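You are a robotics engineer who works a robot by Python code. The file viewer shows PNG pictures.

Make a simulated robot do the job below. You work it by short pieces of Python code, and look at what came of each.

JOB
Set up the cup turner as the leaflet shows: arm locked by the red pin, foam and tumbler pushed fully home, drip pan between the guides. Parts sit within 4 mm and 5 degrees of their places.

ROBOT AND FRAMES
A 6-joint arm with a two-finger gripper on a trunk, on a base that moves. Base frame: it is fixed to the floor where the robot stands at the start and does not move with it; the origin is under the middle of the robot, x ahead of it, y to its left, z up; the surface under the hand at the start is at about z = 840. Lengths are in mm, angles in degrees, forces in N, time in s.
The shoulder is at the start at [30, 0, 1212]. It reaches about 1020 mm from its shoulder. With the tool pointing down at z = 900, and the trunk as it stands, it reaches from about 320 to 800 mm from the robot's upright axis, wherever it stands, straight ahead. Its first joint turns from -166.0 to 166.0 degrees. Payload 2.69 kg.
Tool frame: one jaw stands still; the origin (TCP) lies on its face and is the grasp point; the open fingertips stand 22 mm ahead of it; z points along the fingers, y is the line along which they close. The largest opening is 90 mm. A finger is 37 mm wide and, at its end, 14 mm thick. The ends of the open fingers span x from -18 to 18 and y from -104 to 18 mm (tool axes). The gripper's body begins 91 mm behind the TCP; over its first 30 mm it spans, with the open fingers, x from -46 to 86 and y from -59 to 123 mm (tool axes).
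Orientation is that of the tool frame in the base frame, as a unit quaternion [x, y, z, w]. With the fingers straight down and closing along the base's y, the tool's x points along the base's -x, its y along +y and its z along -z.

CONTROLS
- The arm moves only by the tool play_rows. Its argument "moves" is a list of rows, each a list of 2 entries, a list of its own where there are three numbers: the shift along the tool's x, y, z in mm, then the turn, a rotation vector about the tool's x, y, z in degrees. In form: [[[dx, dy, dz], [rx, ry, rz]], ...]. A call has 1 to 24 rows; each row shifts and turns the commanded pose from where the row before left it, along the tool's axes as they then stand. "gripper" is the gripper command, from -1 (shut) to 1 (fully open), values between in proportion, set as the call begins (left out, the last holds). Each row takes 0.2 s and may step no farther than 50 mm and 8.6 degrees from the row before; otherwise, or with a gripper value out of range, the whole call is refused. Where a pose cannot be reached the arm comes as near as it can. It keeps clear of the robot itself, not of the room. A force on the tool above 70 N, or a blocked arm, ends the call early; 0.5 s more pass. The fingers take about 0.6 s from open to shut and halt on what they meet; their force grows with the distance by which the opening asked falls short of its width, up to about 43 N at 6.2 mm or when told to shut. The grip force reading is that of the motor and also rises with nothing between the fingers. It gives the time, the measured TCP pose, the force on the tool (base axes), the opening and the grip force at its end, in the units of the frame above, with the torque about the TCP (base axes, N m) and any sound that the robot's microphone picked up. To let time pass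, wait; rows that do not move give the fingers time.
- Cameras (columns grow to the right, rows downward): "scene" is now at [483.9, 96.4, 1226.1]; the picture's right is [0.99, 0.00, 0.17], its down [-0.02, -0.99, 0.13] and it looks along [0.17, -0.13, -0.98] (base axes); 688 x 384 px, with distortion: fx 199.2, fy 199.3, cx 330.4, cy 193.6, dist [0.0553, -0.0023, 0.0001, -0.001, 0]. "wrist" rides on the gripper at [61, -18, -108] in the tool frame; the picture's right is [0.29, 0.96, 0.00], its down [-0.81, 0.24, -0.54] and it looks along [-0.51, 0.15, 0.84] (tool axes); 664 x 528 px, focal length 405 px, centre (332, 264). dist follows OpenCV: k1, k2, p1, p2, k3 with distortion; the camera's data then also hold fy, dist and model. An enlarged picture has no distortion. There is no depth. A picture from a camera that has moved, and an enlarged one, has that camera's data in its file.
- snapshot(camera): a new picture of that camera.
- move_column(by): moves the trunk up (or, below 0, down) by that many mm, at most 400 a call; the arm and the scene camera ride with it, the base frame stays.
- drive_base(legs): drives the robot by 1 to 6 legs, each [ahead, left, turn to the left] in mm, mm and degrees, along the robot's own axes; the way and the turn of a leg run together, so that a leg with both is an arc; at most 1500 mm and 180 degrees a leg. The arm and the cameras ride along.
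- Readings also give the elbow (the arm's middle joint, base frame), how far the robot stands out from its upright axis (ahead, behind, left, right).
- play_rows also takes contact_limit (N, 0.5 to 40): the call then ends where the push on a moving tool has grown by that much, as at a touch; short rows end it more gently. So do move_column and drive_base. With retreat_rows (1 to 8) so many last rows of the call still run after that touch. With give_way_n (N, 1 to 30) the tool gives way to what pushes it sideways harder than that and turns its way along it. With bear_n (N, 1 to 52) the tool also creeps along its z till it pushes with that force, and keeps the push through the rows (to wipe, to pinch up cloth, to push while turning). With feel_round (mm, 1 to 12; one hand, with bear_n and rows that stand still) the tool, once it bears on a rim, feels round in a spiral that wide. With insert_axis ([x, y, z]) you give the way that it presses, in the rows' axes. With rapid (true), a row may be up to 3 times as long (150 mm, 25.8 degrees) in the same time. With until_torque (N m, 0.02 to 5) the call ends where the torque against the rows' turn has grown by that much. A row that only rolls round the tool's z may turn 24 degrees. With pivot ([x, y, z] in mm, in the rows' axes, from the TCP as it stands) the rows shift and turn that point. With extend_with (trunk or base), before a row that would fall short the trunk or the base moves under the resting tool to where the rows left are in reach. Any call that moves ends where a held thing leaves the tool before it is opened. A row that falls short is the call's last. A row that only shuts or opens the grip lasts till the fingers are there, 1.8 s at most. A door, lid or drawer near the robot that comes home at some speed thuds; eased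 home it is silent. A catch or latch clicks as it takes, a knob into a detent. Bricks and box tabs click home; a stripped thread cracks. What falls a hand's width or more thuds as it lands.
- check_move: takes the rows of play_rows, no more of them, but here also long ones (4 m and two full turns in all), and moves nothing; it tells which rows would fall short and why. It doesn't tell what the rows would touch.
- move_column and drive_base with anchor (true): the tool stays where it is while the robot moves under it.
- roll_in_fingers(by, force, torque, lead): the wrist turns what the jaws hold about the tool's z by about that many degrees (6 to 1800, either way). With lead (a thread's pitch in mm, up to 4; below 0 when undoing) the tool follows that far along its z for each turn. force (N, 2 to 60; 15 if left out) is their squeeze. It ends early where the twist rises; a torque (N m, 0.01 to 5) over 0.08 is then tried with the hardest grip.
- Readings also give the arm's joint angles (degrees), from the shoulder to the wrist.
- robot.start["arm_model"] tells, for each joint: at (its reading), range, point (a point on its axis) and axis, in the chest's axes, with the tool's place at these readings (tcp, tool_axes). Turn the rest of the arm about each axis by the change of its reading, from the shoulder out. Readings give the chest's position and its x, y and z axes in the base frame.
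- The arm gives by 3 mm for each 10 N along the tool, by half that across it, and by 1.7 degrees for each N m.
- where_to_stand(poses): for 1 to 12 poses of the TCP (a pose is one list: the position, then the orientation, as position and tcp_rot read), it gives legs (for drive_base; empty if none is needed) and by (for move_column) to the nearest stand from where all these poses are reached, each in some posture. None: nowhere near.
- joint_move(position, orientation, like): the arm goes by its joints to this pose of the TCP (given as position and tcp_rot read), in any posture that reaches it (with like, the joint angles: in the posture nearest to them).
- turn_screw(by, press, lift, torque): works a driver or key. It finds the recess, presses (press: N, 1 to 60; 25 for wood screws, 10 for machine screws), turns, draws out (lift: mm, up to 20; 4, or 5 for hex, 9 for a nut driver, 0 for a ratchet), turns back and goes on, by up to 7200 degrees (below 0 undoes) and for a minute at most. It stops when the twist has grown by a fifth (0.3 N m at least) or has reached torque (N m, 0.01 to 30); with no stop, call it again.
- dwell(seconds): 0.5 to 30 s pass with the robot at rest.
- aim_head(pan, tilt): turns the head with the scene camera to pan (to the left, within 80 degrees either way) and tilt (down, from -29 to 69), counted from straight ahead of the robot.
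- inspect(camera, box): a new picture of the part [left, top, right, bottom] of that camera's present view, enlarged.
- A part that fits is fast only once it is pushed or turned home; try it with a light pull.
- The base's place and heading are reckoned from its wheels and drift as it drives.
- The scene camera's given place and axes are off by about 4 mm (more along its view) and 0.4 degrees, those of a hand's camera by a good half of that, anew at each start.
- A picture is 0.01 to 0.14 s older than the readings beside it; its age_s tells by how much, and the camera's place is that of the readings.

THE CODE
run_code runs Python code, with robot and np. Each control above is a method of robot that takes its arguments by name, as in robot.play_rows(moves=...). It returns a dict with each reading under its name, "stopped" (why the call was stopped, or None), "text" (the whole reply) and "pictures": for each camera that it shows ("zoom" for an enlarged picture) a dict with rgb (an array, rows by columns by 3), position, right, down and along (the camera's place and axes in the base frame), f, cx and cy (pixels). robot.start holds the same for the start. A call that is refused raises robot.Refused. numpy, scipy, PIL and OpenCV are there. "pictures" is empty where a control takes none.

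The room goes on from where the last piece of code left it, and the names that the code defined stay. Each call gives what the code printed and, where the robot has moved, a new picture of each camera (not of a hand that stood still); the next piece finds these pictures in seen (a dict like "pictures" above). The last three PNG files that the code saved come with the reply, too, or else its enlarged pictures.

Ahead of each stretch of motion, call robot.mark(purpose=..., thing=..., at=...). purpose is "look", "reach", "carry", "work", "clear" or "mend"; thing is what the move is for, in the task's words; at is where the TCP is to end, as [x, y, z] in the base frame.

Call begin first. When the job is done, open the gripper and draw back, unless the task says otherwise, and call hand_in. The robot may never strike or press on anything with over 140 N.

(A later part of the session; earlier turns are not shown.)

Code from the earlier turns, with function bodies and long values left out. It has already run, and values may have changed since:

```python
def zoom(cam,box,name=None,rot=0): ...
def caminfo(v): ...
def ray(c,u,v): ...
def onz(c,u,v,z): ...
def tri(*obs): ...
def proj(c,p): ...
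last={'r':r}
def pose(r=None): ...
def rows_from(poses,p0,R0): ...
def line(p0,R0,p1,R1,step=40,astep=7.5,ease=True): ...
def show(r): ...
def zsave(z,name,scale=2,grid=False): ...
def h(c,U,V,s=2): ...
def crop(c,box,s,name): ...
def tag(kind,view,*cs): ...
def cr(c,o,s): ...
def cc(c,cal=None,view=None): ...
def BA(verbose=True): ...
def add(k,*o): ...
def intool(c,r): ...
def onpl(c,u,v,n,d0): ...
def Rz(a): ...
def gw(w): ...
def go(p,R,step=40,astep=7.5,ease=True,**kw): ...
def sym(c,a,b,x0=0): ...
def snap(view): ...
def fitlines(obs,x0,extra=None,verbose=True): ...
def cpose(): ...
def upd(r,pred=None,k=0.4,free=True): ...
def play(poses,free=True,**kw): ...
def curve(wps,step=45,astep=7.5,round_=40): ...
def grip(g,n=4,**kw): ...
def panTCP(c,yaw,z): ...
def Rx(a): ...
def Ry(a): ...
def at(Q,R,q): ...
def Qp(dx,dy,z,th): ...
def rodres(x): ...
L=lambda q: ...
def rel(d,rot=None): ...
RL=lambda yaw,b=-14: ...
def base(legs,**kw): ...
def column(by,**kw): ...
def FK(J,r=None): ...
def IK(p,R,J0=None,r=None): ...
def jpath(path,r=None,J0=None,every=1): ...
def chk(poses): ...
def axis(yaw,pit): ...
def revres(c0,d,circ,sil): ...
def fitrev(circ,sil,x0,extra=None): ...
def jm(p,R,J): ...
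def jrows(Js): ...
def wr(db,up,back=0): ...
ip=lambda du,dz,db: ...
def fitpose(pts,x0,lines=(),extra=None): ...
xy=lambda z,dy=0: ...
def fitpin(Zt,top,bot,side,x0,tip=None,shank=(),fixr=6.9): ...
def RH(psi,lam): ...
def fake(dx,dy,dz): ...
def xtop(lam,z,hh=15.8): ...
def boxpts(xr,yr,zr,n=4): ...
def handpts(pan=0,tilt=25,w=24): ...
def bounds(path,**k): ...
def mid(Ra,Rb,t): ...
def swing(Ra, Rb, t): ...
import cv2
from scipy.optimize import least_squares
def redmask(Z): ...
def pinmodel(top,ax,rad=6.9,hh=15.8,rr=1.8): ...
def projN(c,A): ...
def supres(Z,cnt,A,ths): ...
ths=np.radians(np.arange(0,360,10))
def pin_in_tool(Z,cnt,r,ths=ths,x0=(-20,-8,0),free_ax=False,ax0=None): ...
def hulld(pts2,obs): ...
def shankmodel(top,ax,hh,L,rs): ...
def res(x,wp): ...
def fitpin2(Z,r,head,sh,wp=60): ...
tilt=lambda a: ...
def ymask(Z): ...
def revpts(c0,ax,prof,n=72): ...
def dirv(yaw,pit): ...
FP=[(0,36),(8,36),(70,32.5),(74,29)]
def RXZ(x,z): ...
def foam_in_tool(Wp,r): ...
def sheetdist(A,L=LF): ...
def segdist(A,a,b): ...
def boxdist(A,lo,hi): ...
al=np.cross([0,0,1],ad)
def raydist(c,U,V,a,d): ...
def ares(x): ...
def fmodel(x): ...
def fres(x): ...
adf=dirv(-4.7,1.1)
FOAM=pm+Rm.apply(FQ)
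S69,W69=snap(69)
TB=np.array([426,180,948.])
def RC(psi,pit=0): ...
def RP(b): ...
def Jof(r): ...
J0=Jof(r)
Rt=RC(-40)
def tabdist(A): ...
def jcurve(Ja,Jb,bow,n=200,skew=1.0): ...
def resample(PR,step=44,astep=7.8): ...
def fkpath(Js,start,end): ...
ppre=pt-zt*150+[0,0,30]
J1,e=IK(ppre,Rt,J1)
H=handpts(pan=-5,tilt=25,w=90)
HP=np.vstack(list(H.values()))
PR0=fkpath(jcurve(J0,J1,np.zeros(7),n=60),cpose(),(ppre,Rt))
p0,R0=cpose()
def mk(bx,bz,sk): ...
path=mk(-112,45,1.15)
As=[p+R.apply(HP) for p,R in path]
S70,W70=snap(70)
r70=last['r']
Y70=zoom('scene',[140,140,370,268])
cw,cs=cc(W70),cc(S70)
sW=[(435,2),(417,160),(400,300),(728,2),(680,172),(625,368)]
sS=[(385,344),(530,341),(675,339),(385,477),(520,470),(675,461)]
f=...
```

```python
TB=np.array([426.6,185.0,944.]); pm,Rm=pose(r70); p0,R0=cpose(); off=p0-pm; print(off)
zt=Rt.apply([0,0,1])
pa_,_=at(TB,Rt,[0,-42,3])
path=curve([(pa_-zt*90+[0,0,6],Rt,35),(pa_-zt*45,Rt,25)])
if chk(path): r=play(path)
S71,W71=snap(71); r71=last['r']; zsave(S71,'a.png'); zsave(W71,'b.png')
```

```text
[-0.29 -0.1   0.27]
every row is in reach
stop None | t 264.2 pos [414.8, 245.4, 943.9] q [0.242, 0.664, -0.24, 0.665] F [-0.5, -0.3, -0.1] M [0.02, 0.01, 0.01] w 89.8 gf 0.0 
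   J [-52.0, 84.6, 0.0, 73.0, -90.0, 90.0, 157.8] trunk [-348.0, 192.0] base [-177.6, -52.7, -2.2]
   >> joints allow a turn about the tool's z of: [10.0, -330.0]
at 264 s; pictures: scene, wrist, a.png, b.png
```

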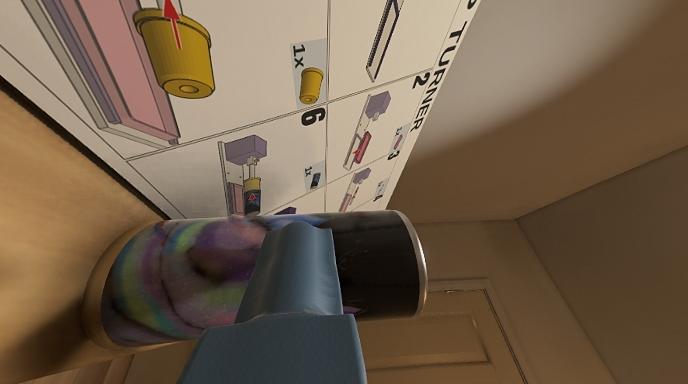

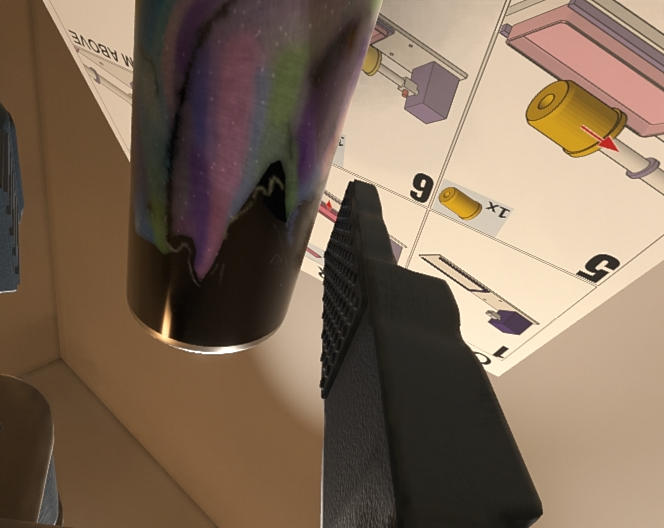

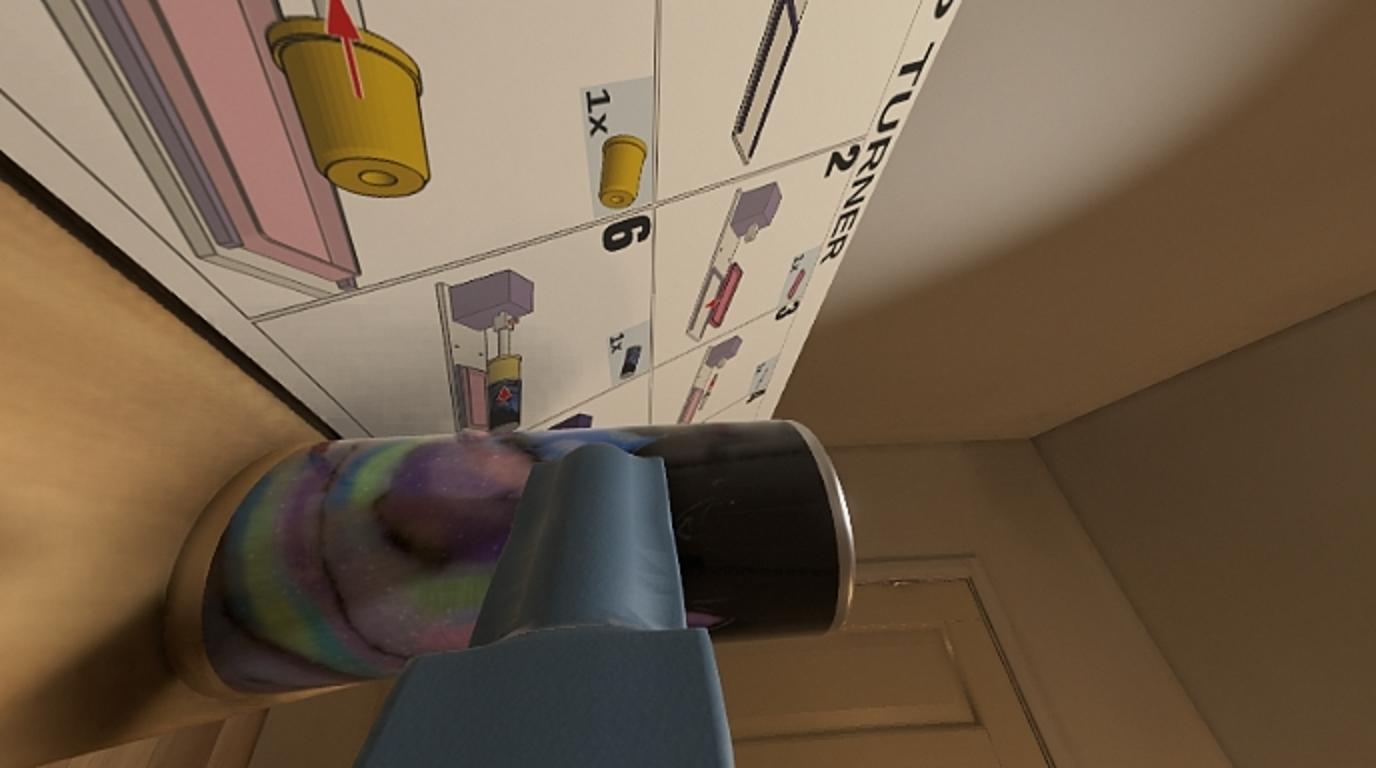

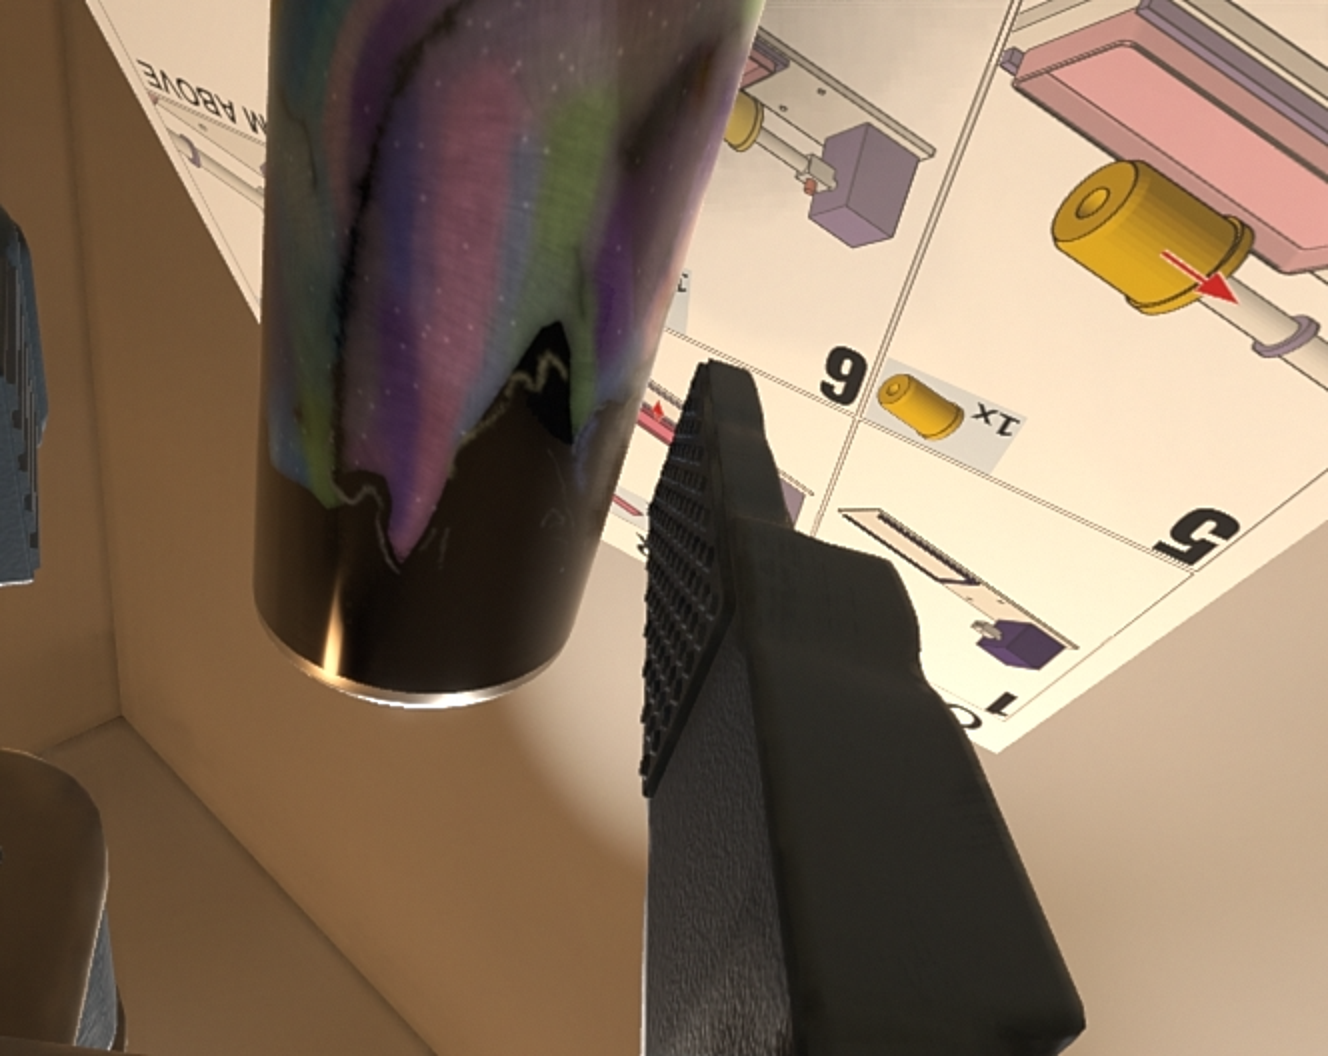

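```python
cw,cs=cc(W71),cc(S71)
sW=[(271,2),(262,300),(254,590),(767,2),(672,305),(572,625)]; sS=[(340,440),(560,429),(790,420),(260,699),(380,683),(830,634)]
f=least_squares(lambda x:[raydist(c,U,V,np.array([x[0],x[1],944]),np.array([x[3],x[4],1]))-x[2] for c,L in ((cw,sW),(cs,sS)) for U,V in L]+[x[3]*10,x[4]*10],[426,180,37,0,0]); print(f.x.round(3).tolist(),f.fun.round(1))
pm,Rm=pose(r71); q=Rm.inv().apply(np.r_[f.x[:2],944]-pm); print('in tool',q, Rm.inv().apply([f.x[3],f.x[4],1]))
assert abs(q[1]+42)<4 and abs(q[2]-48)<6
p0,R0=cpose(); yv=R0.apply([0,1,0]); zv=R0.apply([0,0,1]); dy=q[1]+41; dz=q[2]-3
path=[(p0+yv*dy*.6+zv*dz*.25,R0),(p0+yv*dy+zv*dz*.55,R0),(p0+yv*dy+zv*dz*.8,R0),(p0+yv*(dy-2.5)+zv*dz*.96,R0),(p0+yv*(dy-5)+zv*dz,R0)]
if chk(path):
    r=play(path); r=grip(gw(80),n=2); r=grip(-1,n=3)
S72,W72=snap(72); r72=last['r']; zsave(S72,'a.png'); zsave(W72,'b.png')
```

```text
[427.166, 183.199, 36.665, 0.006, -0.011] [-0.1 -0.2 -0.5 -0.4 -0.3 -0.2  0.5  0.4 -0.2  0.2  0.5  0.2  0.1 -0.1]
in tool [ -0.21 -39.81  49.36] [-1.   -0.    0.01]
every row is in reach
stop None | t 265.4 pos [448.7, 214.3, 944.9] q [0.243, 0.664, -0.241, 0.664] F [0.9, 1.0, 0.5] M [0.03, 0.04, 0.0] w 89.8 gf 0.0 
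   J [-47.5, 84.3, 0.0, 73.6, -94.2, 88.3, 158.3] trunk [-348.0, 192.0] base [-177.6, -52.7, -2.2]
   >> joints allow a turn about the tool's z of: [10.0, -330.0]
stop None | t 266.2 pos [446.4, 214.8, 945.7] q [0.242, 0.665, -0.241, 0.664] F [1.1, 0.5, -0.2] M [0.02, 0.01, 0.0] w 79.9 gf 0.1 
   J [-47.5, 84.2, 0.0, 73.7, -94.1, 88.3, 158.3] trunk [-348.0, 192.0] base [-177.6, -52.7, -2.2]
   >> mean force: [0.59, 0.57, -0.16]
   >> joints allow a turn about the tool's z of: [10.0, -330.0]
stop None | t 267.2 pos [446.3, 214.8, 945.4] q [0.24, 0.666, -0.242, 0.664] F [-1.6, -1.2, 3.7] M [-0.01, 0.03, -0.02] w 75.1 gf 43.1 
   J [-47.5, 84.4, 0.0, 73.5, -94.1, 88.3, 158.0] trunk [-348.0, 192.0] base [-177.6, -52.7, -2.2]
   >> mean force: [-0.18, 0.59, 1.34]
   >> joints allow a turn about the tool's z of: [10.0, -330.0]
at 267 s; pictures: scene, wrist, a.png, b.png
```

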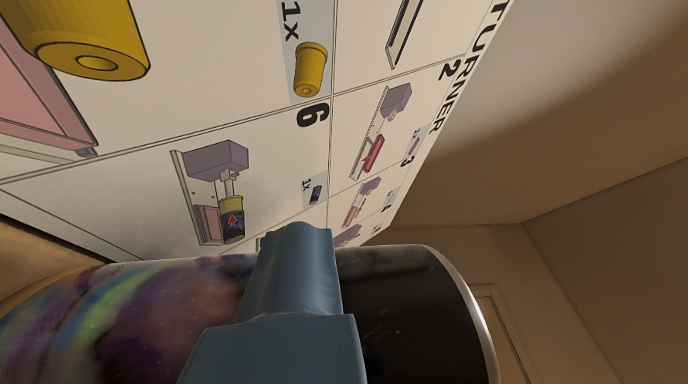

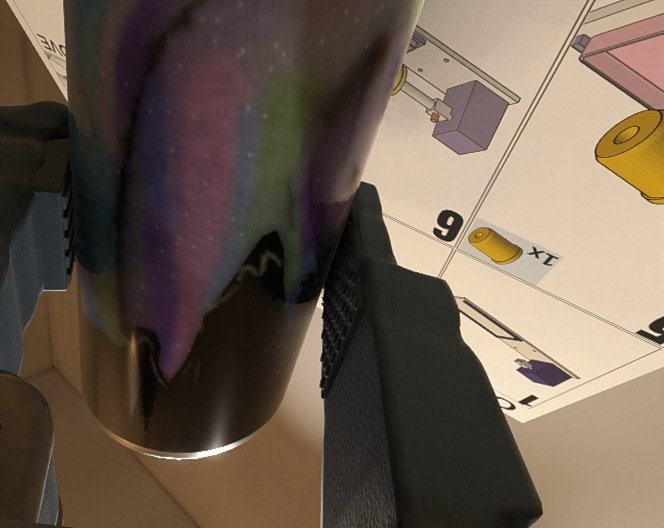

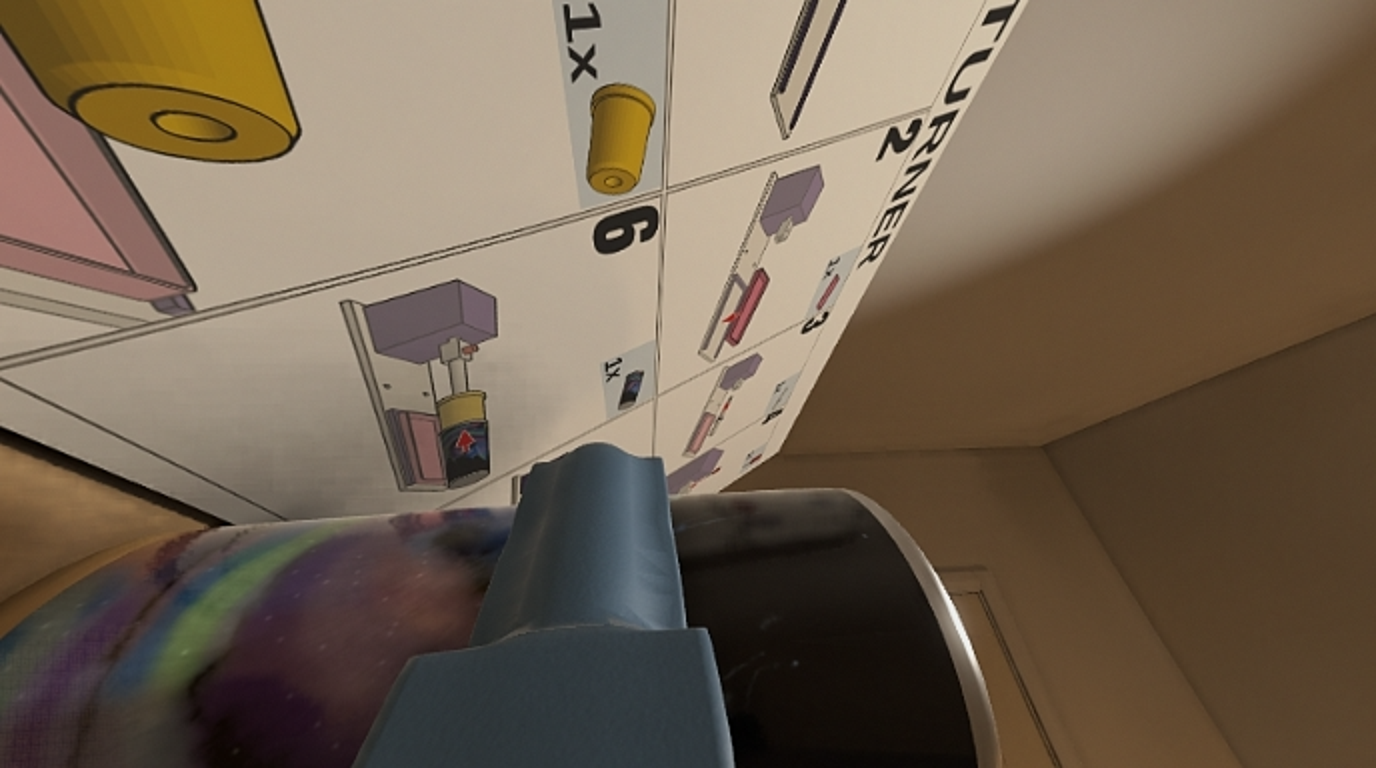

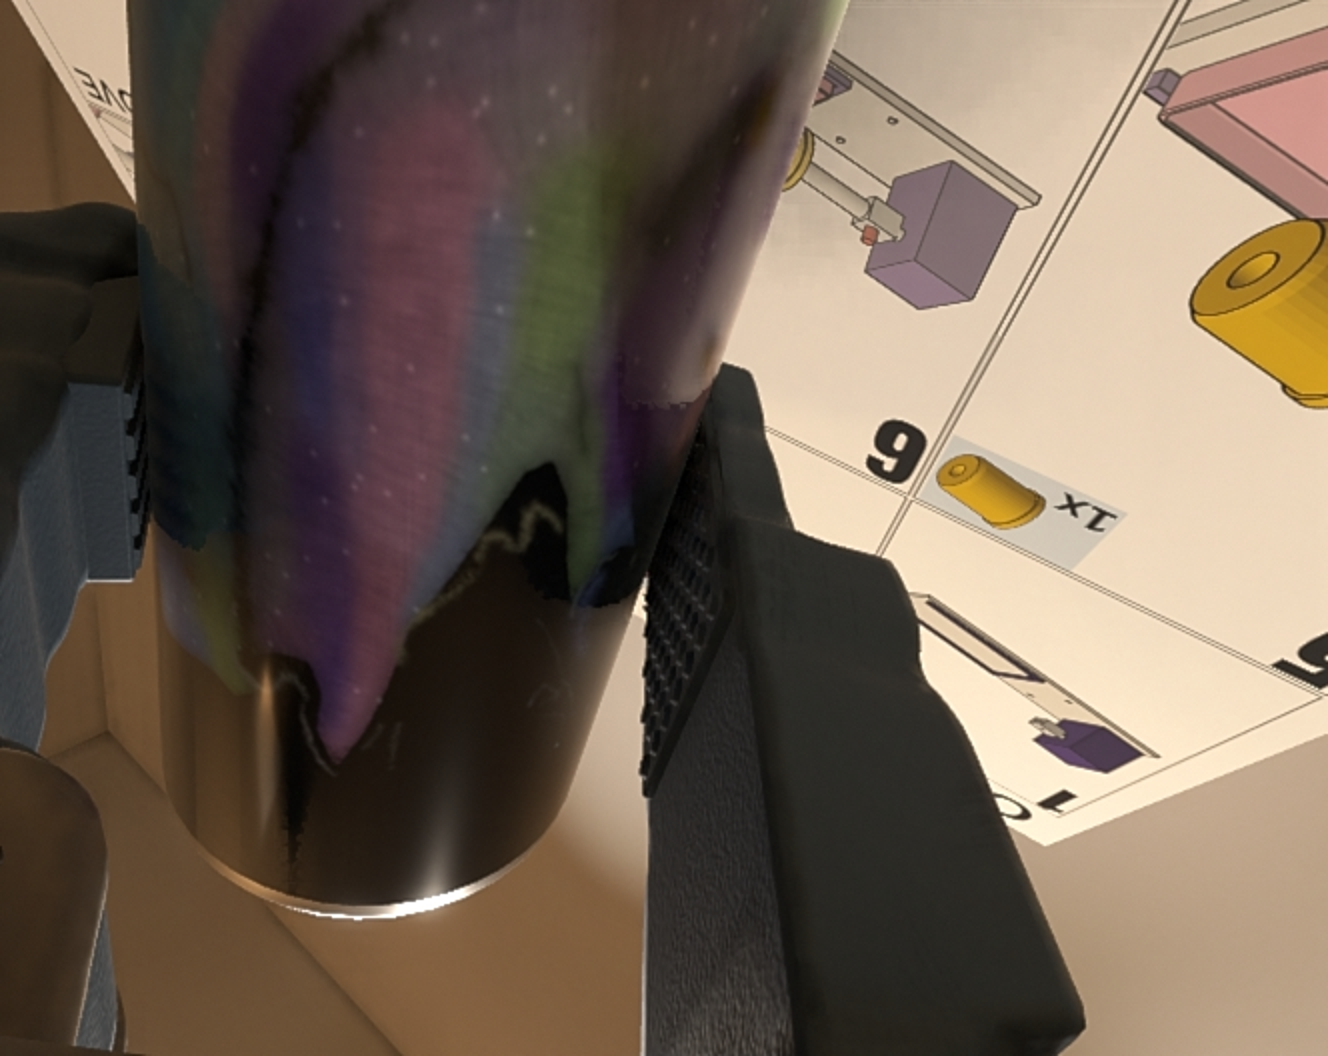

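```python
robot.mark(purpose='carry',thing='tumbler',at=[522,-208,921])
p0,R0=cpose()
r=play([(p0+[-0.5,0,6],R0),(p0+[-2,0,18],R0),(p0+[-4,0,30],R0)])
S73,W73=snap(73); r73=last['r']; zsave(W73,'b.png')
def shift(Wa,Wb,box=(110,60,290,400)):
    g=lambda W: cv2.cvtColor(W['rgb'],cv2.COLOR_RGB2GRAY)[box[1]:box[3],box[0]:box[2]].astype(np.float32)
    return np.round(cv2.phaseCorrelate(g(Wa),g(Wb))[0],2)
print('slip px',shift(W72,W73))
Tw,Ts=intool(W72,r72),intool(S72,r72)
def raydistT(c,U,V,a,d):
    o=np.array(c['position']); v=onpl(c,U/2,V/2,np.array([0,0,1.]),50)-o; v/=np.linalg.norm(v)
    n_=np.cross(v,d); return abs((a-o)@n_)/np.linalg.norm(n_)
sW=[(128,2),(136,200),(158,600),(165,765),(851,2),(790,175),(725,360),(634,610),(567,795)]; sS=[(220,526),(380,515),(510,507),(690,495),(840,488)]
f=least_squares(lambda x:[raydistT(c,U,V,np.array([0,x[0],x[1]]),np.array([1,x[3],x[4]]))-x[2] for c,L in ((Tw,sW),(Ts,sS)) for U,V in L],[-36,3,36.5,0,0]); print(f.x.round(3).tolist(),f.fun.round(1))
TC=np.array([0,f.x[0],f.x[1]]); TM=TC+[103.5,0,0]
TP=revpts(TM,[-1,0,0],[(k,36.5) for k in np.linspace(0,173,8)],16)
H=handpts(pan=-5,tilt=25,w=78); H['head']=boxpts((-52,45),(47,118),(-190,-65),7); H['body']=boxpts((-47,47),(-65,50),(-290,-91),6); HP=np.vstack(list(H.values())+[TP])
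Re=RP(8); pe,_=at(FOAM-adf*100,Re,TM); print(pe)
Ja=Jof(r73); Jb,e=IK(pe,Re,[15,58,0,90,15,32,155]); print(Jb.round(),e)
p0,R0=cpose(); PR0=fkpath(jcurve(Ja,Jb,np.zeros(7),n=80),(p0,R0),(pe,Re))
def bez(P_,t):
    P_=[np.array(p,float) for p in P_]
    while len(P_)>1: P_=[a+(b-a)*t for a,b in zip(P_[:-1],P_[1:])]
    return P_[0]
def mk2(ctrl,t0=0.08,t1=0.85):
    out=[]
    for t in np.linspace(0,1,161):
        s=np.clip((t-t0)/(t1-t0),0,1); s=0.5*s+0.5*s*s*(3-2*s); k=min(int(s*80),79)
        out.append((bez([p0]+ctrl+[pe],t),mid(PR0[k][1],PR0[k+1][1],s*80-k)))
    return resample(out,step=40,astep=8.2)
for ctrl in ([[420,215,1090],[330,60,1090],[330,-150,1060],[390,-215,990]],[[410,215,1110],[300,60,1090],[310,-170,1060],[385,-215,985]]):
    path=mk2(ctrl); As=[p+R.apply(HP) for p,R in path]; J=Ja; Jm=[]
    for p,R in path: J,e=IK(p,R,J); Jm.append(J)
    print(len(path),'leaf',[round(sheetdist(A)) for A in As],'\n tab',[round(tabdist(A)) for A in As],'\n foam',round(min(segdist(A,FOAM,FOAM-adf*79) for A in As)),'body',round(min(np.hypot(A[:,0]+178,A[:,1]+53).min() for A in As)),'J7max',np.max(Jm,0)[6].round(),'J6min',np.min(Jm,0)[5].round())
```

```text
stop None | t 268.3 pos [443.9, 214.2, 974.2] q [0.242, 0.665, -0.242, 0.664] F [0.3, 0.1, -2.6] M [0.1, -0.02, -0.02] w 75.1 gf 42.1 
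   J [-47.8, 80.0, 0.0, 78.3, -93.9, 88.4, 158.6] trunk [-348.0, 192.0] base [-177.6, -52.7, -2.2]
   >> joints allow a turn about the tool's z of: [10.0, -330.0]
slip px [0.1  0.01]
[-35.954, 5.575, 36.381, 0.005, -0.001] [ 0.1  0.2 -0.2 -0.2 -0.1  0.   0.2  0.  -0.1  0.3  0.  -0.3  0.  -0. ]
[ 430.46 -200.13  920.73]
[ 16.  59.   0.  89.  15.  33. 154.] 3.4465990542413132e-06
25 leaf [29, 56, 77, 93, 106, 103, 96, 89, 81, 73, 65, 58, 51, 45, 40, 50, 51, 37, 23, 16, 9, 20, 45, 32, 30] 
 tab [51, 81, 94, 102, 108, 113, 117, 121, 123, 124, 124, 124, 123, 123, 123, 124, 124, 123, 122, 120, 116, 109, 93, 61, 44] 
 foam 37 body 440 J7max 159.0 J6min 33.0
25 leaf [30, 59, 85, 105, 119, 119, 113, 106, 98, 90, 82, 74, 66, 60, 54, 65, 64, 48, 35, 26, 17, 25, 49, 33, 30] 
 tab [51, 84, 100, 110, 116, 122, 127, 130, 132, 133, 133, 132, 129, 127, 125, 124, 124, 123, 121, 118, 114, 107, 91, 60, 44] 
 foam 38 body 423 J7max 160.0 J6min 32.0
at 268 s; pictures: scene, wrist, b.png
```

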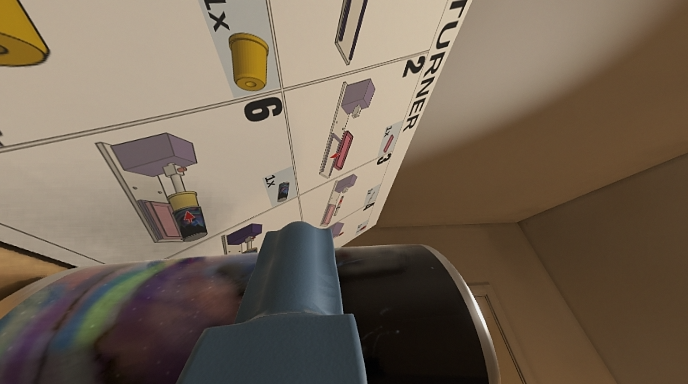

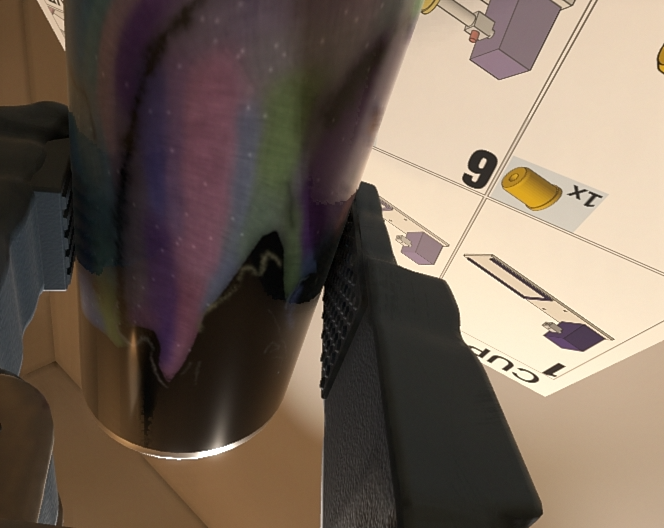

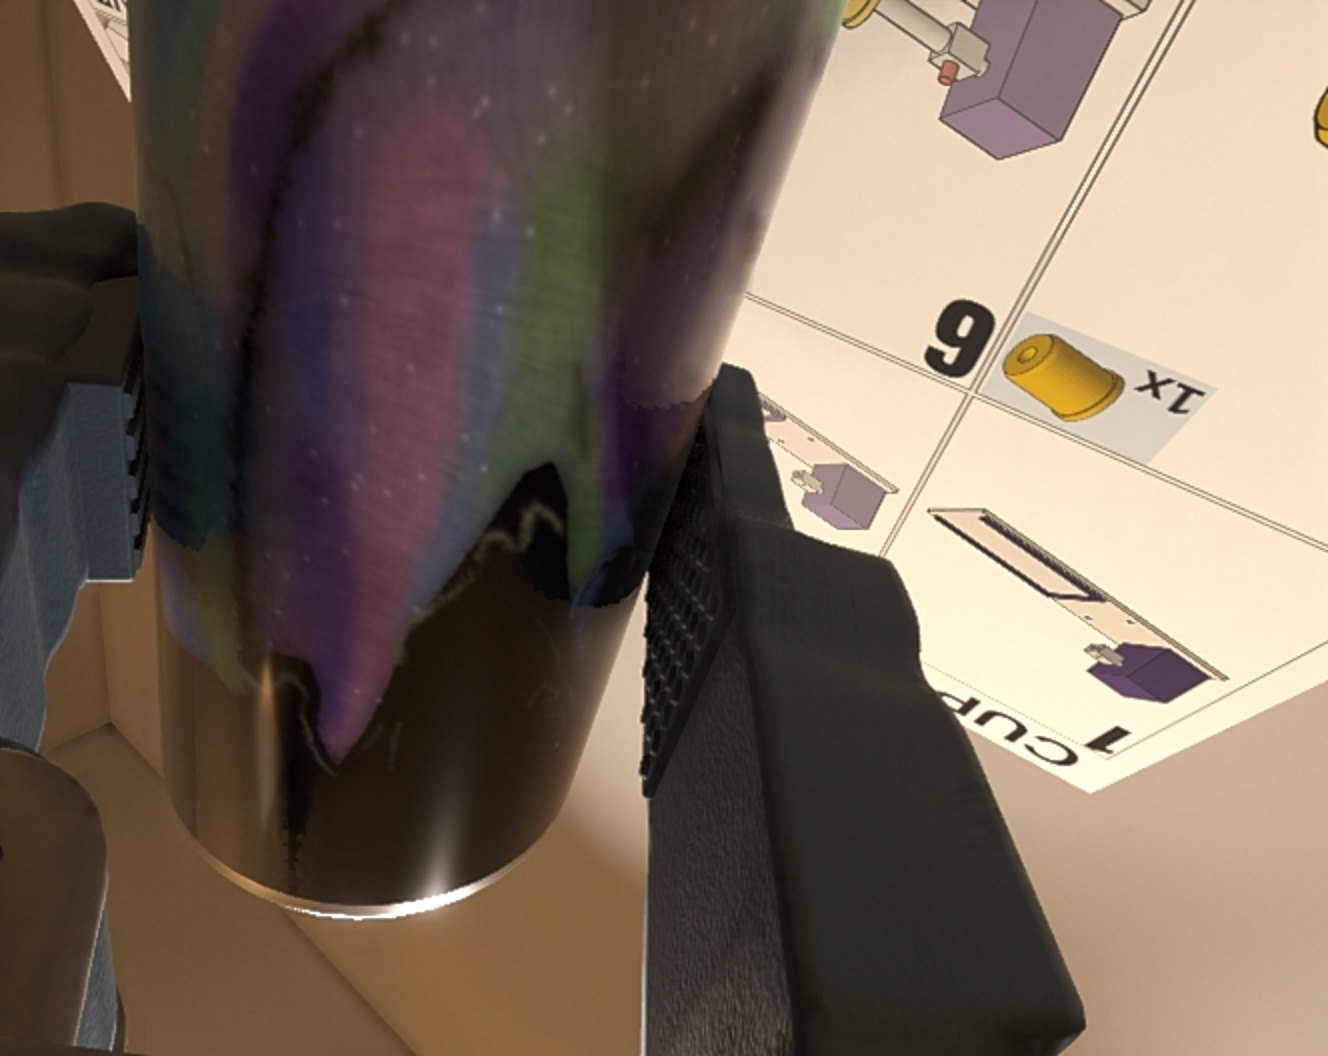

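```python
pe,_=at(FOAM-adf*125+[0,0,6],Re,TM)
Jb,e=IK(pe,Re,Jb); PR0=fkpath(jcurve(Ja,Jb,np.zeros(7),n=80),(p0,R0),(pe,Re))
path=mk2([[405,215,1090],[290,60,1070],[280,-170,1040],[340,-215,965]],t0=0.06,t1=0.88); As=[p+R.apply(HP) for p,R in path]
ld=[round(sheetdist(A)) for A in As]; print(len(path),ld,[round(tabdist(A)) for A in As]); jpath(path,every=4)
assert min(ld)>=25 and len(path)<=24
if chk(path): r=play(path)
S74,W74=snap(74); r74=last['r']; zsave(W74,'b.png'); zsave(S74,'a.png'); print('slip px',shift(W72,W74))
```

```text
25 [30, 62, 86, 106, 119, 116, 112, 106, 99, 93, 85, 79, 72, 66, 63, 76, 78, 64, 54, 46, 36, 34, 47, 45, 32] [50, 76, 89, 96, 104, 110, 116, 120, 123, 124, 124, 122, 119, 116, 113, 108, 105, 103, 102, 99, 96, 91, 83, 61, 50]
0 [437. 212. 992.] [-48.  78.   0.  81. -94.  88. 159.] 0.0
4 [ 376.  141. 1049.] [-45.  62.   0.  92. -68.  83. 155.] 0.0
8 [ 340.   55. 1053.] [-34.  54.   0.  96. -47.  75. 154.] 0.0
12 [ 322.  -29. 1041.] [-18.  48.   0. 100. -30.  64. 153.] 0.0
16 [ 320. -107. 1018.] [ -1.  45.   0. 104. -14.  51. 152.] 0.0
20 [ 338. -171.  984.] [ 13.  47.   0. 105.   4.  37. 150.] 0.0
24 [ 406. -198.  926.] [ 16.  56.   0.  95.  16.  31. 152.] 0.0
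Traceback (most recent call last):
  File "code154", line 5, in <module>
    assert min(ld)>=25 and len(path)<=24
           ^^^^^^^^^^^^^^^^^^^^^^^^^^^^^
AssertionError
at 268 s; pictures: none, as the robot has not moved
```

```python
rest=path[22:]
if chk(path[:22]): r=play(path[:22])
r=robot.aim_head(pan=30,tilt=28); upd(r,cpose())
S74,W74=snap(74); r74=last['r']; zsave(W74,'b.png'); zsave(S74,'a.png'); print('slip px',shift(W72,W74))
```

```text
every row is in reach
stop None | t 273.8 pos [347.4, -185.3, 972.9] q [0.997, 0.037, -0.03, -0.054] F [0.9, -0.4, -2.0] M [-0.06, 0.0, -0.01] w 75.1 gf 42.6 
   J [15.3, 47.1, 0.0, 105.8, 8.9, 32.5, 150.6] trunk [-348.0, 192.0] base [-177.6, -52.7, -2.2]
   >> joints allow a turn about the tool's z of: [20.0, -320.0]
slip px [ 0.08 -0.16]
at 275 s; pictures: scene, wrist, b.png, a.png
```

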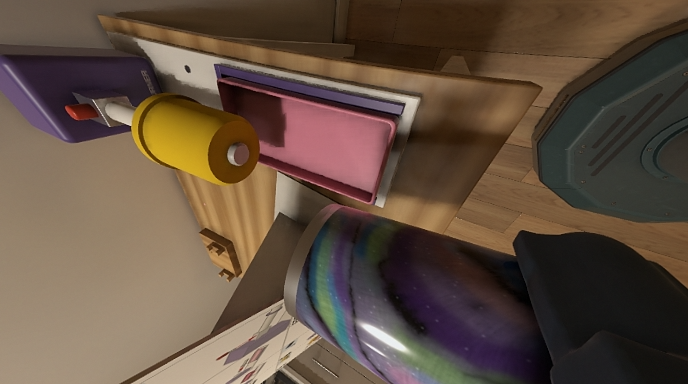

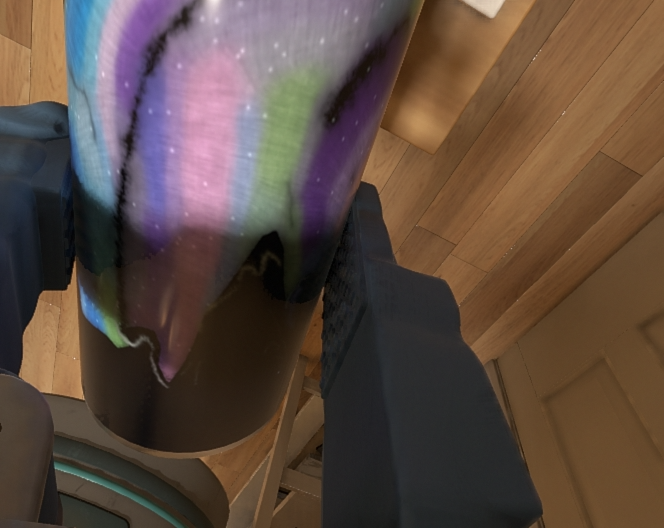

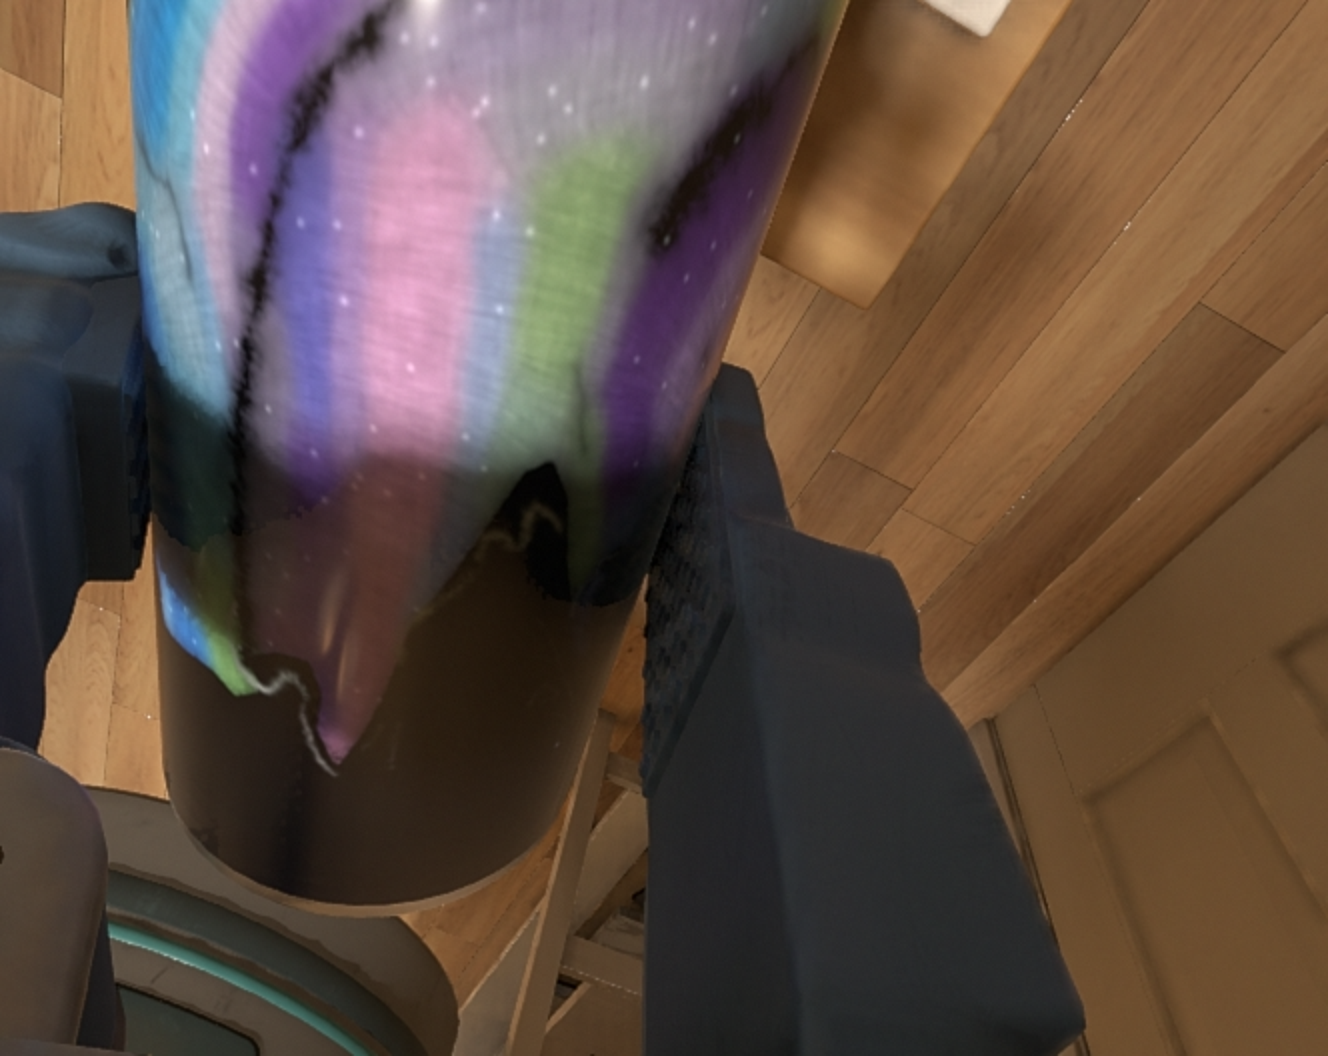

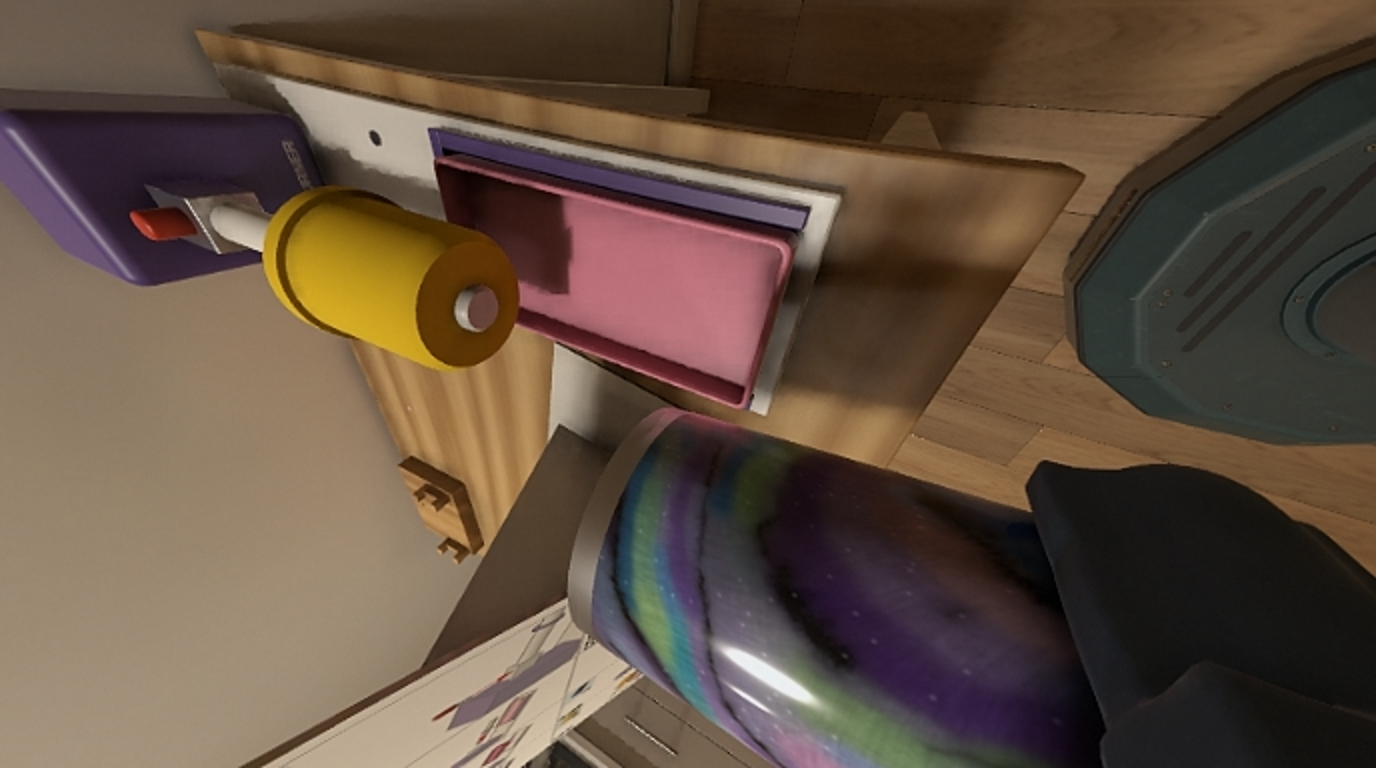

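```python
Y74=zoom('scene',[90,80,300,197]); tag('s',74,Y74); zsave(Y74,'a.png')
Y74t=zoom('scene',[230,195,570,384]); tag('s',74,Y74t); zsave(Y74t,'b.png')
def ymask2(Z):
    a=Z['rgb'].astype(float); m=((a[...,2]<0.16*a[...,0])&(a[...,1]>0.42*a[...,0])&(a[...,0]>35)).astype(np.uint8)
    m=cv2.morphologyEx(m,cv2.MORPH_OPEN,np.ones((3,3),np.uint8)); m=cv2.morphologyEx(m,cv2.MORPH_CLOSE,np.ones((9,9),np.uint8))
    cs,_=cv2.findContours(m,cv2.RETR_EXTERNAL,cv2.CHAIN_APPROX_NONE)
    return max(cs,key=cv2.contourArea)[:,0,:].astype(float)
c74=ymask2(Y74)
f=least_squares(lambda x:np.r_[supres(Y74,c74,revpts(x[:3],-dirv(x[3],x[4]),FP),ths),(x[3]+4.9)*1,(x[4]-1.1)*1],[636,-180,924,-4.9,1]); print(f.x.round(2),f.fun.round(1))
print(FOAM, onz(cc(W74),866/2,308/2,838.4), onz(cc(W69),623/2,722/2,838.4), onz(cc(W74),988/2,37/2,847), onz(cc(W69),629/2,608/2,847))
print(onz(cc(S74),1085/2,175/2,838.4),onz(cc(S74),841/2,196/2,847))
```

```text
3.33 times; it has an f, cx and cy of its own (382, 688, 3)
2.12 times; it has an f, cx and cy of its own (382, 688, 3)
[ 635.57 -178.22  922.29   -4.76    1.19] [ 0.4 -1.2 -1.5 -1.8 -2.1 -2.1 -1.4  0.5  2.5  3.2  1.  -0.8  0.6  3.7
  2.  -0.4 -0.9 -1.2 -0.5 -0.9 -1.  -1.  -0.8 -0.3  0.  -0.   0.8  1.
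  1.4 -0.2  0.8  1.4  1.8  2.2 -0.1 -0.8  0.1  0.1]
[ 636.23 -180.54  924.12] [ 352.5  -228.87  838.4 ] [ 354.46 -230.73  838.4 ] [ 422.13 -221.39  847.  ] [ 423.47 -221.49  847.  ]
[ 352.04 -229.38  838.4 ] [ 422.26 -220.04  847.  ]
at 275 s; pictures: a.png, b.png
```

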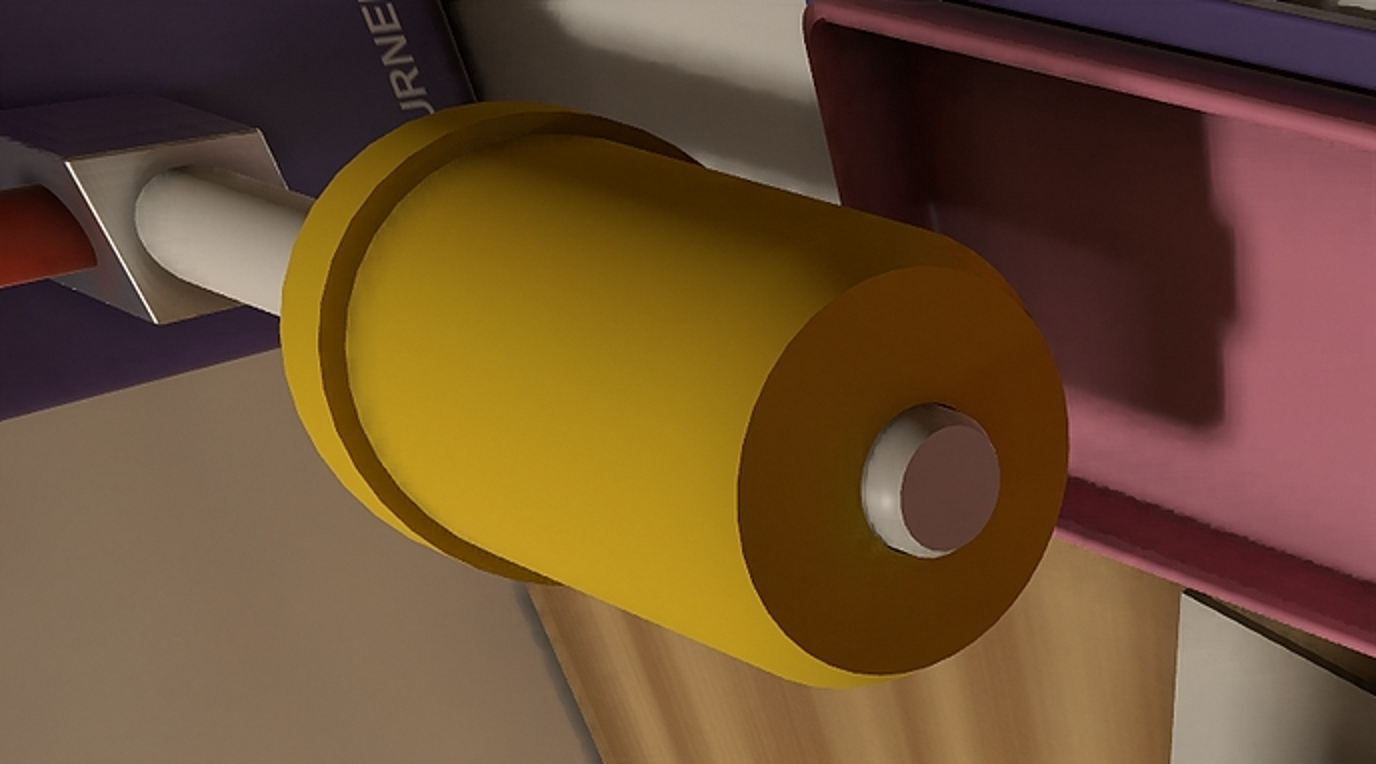

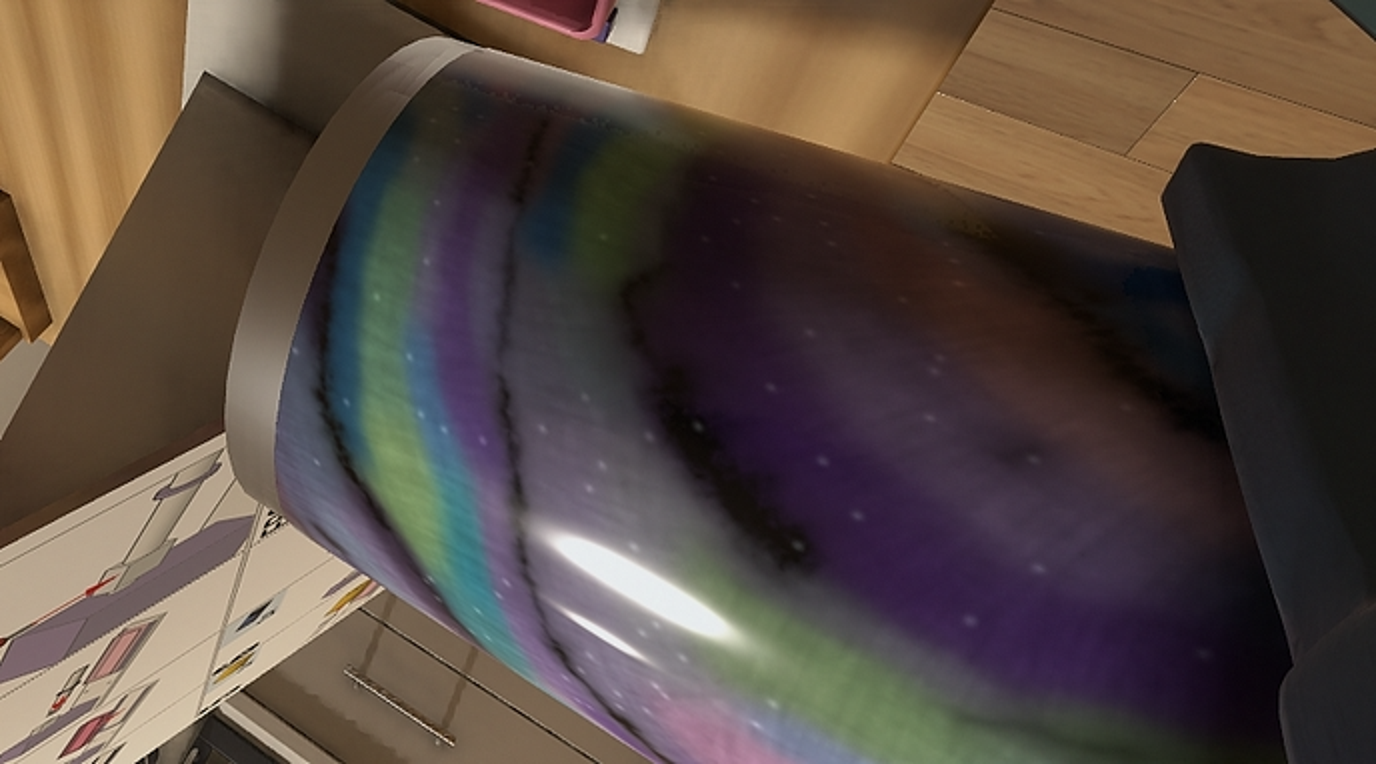

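```python
Tt=intool(Y74t,r74)
ob=np.array([(450,38),(700,110),(890,162),(1170,247),(250,496),(380,587),(500,664),(650,760),(400,52),(350,98),(300,165),(260,245),(235,325),(224,400),(228,455)])/2
def tres(x,w):
    A=revpts(x[:3],[-1,-x[3],-x[4]],[(0,36.4),(95,36.4)],180)
    return np.r_[hulld(projN(Tt,A),ob),x[3]*w,x[4]*w]
for w in (1,100):
    f=least_squares(tres,[103,-36,5,0,0],args=(w,)); print(f.x.round(3).tolist(),f.fun.round(1))
TMs=f.x[:3]; TAs=np.array([1,f.x[3],f.x[4]])
F74=np.array([635.3,-178.8,923.0]); ax74=dirv(-4.75,1.15)
TM1=(TMs+TM)/2; TM1[0]=TMs[0]
Re=RXZ(ax74,np.array([0,0,-1])+al*np.tan(np.radians(8)))
pe,_=at(F74-ax74*99,Re,TM1); print(pe)
p0,R0=cpose()
path=curve([(pe-ax74*45+[0,-3,10],Re,30),(pe,Re,20)]); As=[p+R.apply(HP) for p,R in path]
ld=[round(sheetdist(A)) for A in As]; print(ld)
if min(ld)>20 and chk(path): r=play(path)
S75,W75=snap(75); r75=last['r']; zsave(S75,'b.png'); print('slip px',shift(W72,W75))
Y75=zoom('scene',[150,160,460,332]); tag('s',75,Y75); zsave(Y75,'a.png')
```

```text
[103.837, -36.166, 5.791, -0.02, 0.017] [ 0.1  0.1  1.4 -0.8 -0.7  1.2  0.2 -1.  -0.8 -1.3  0.1  0.8  0.5  0.3
  0.1 -0.   0. ]
[103.918, -35.788, 5.496, -0.011, 0.009] [-0.3 -0.1  1.4 -0.4 -1.4  1.   0.4 -0.4 -1.2 -1.3  0.3  1.1  0.7  0.3
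 -0.3 -1.1  0.9]
[ 430.1  -198.17  919.42]
[33, 45, 41, 32, 29, 28]
every row is in reach
stop None | t 276.7 pos [430.8, -198.3, 919.7] q [0.997, -0.039, 0.013, -0.07] F [-0.7, 0.0, -1.9] M [-0.11, 0.03, -0.01] w 75.1 gf 42.4 
   J [15.4, 58.3, 0.0, 90.7, 15.4, 32.4, 154.1] trunk [-348.0, 192.0] base [-177.6, -52.7, -2.2]
   >> joints allow a turn about the tool's z of: [10.0, -320.0]
slip px [ 0.08 -0.17]
2.27 times; it has an f, cx and cy of its own (382, 688, 3)
at 277 s; pictures: scene, wrist, b.png, a.png
```

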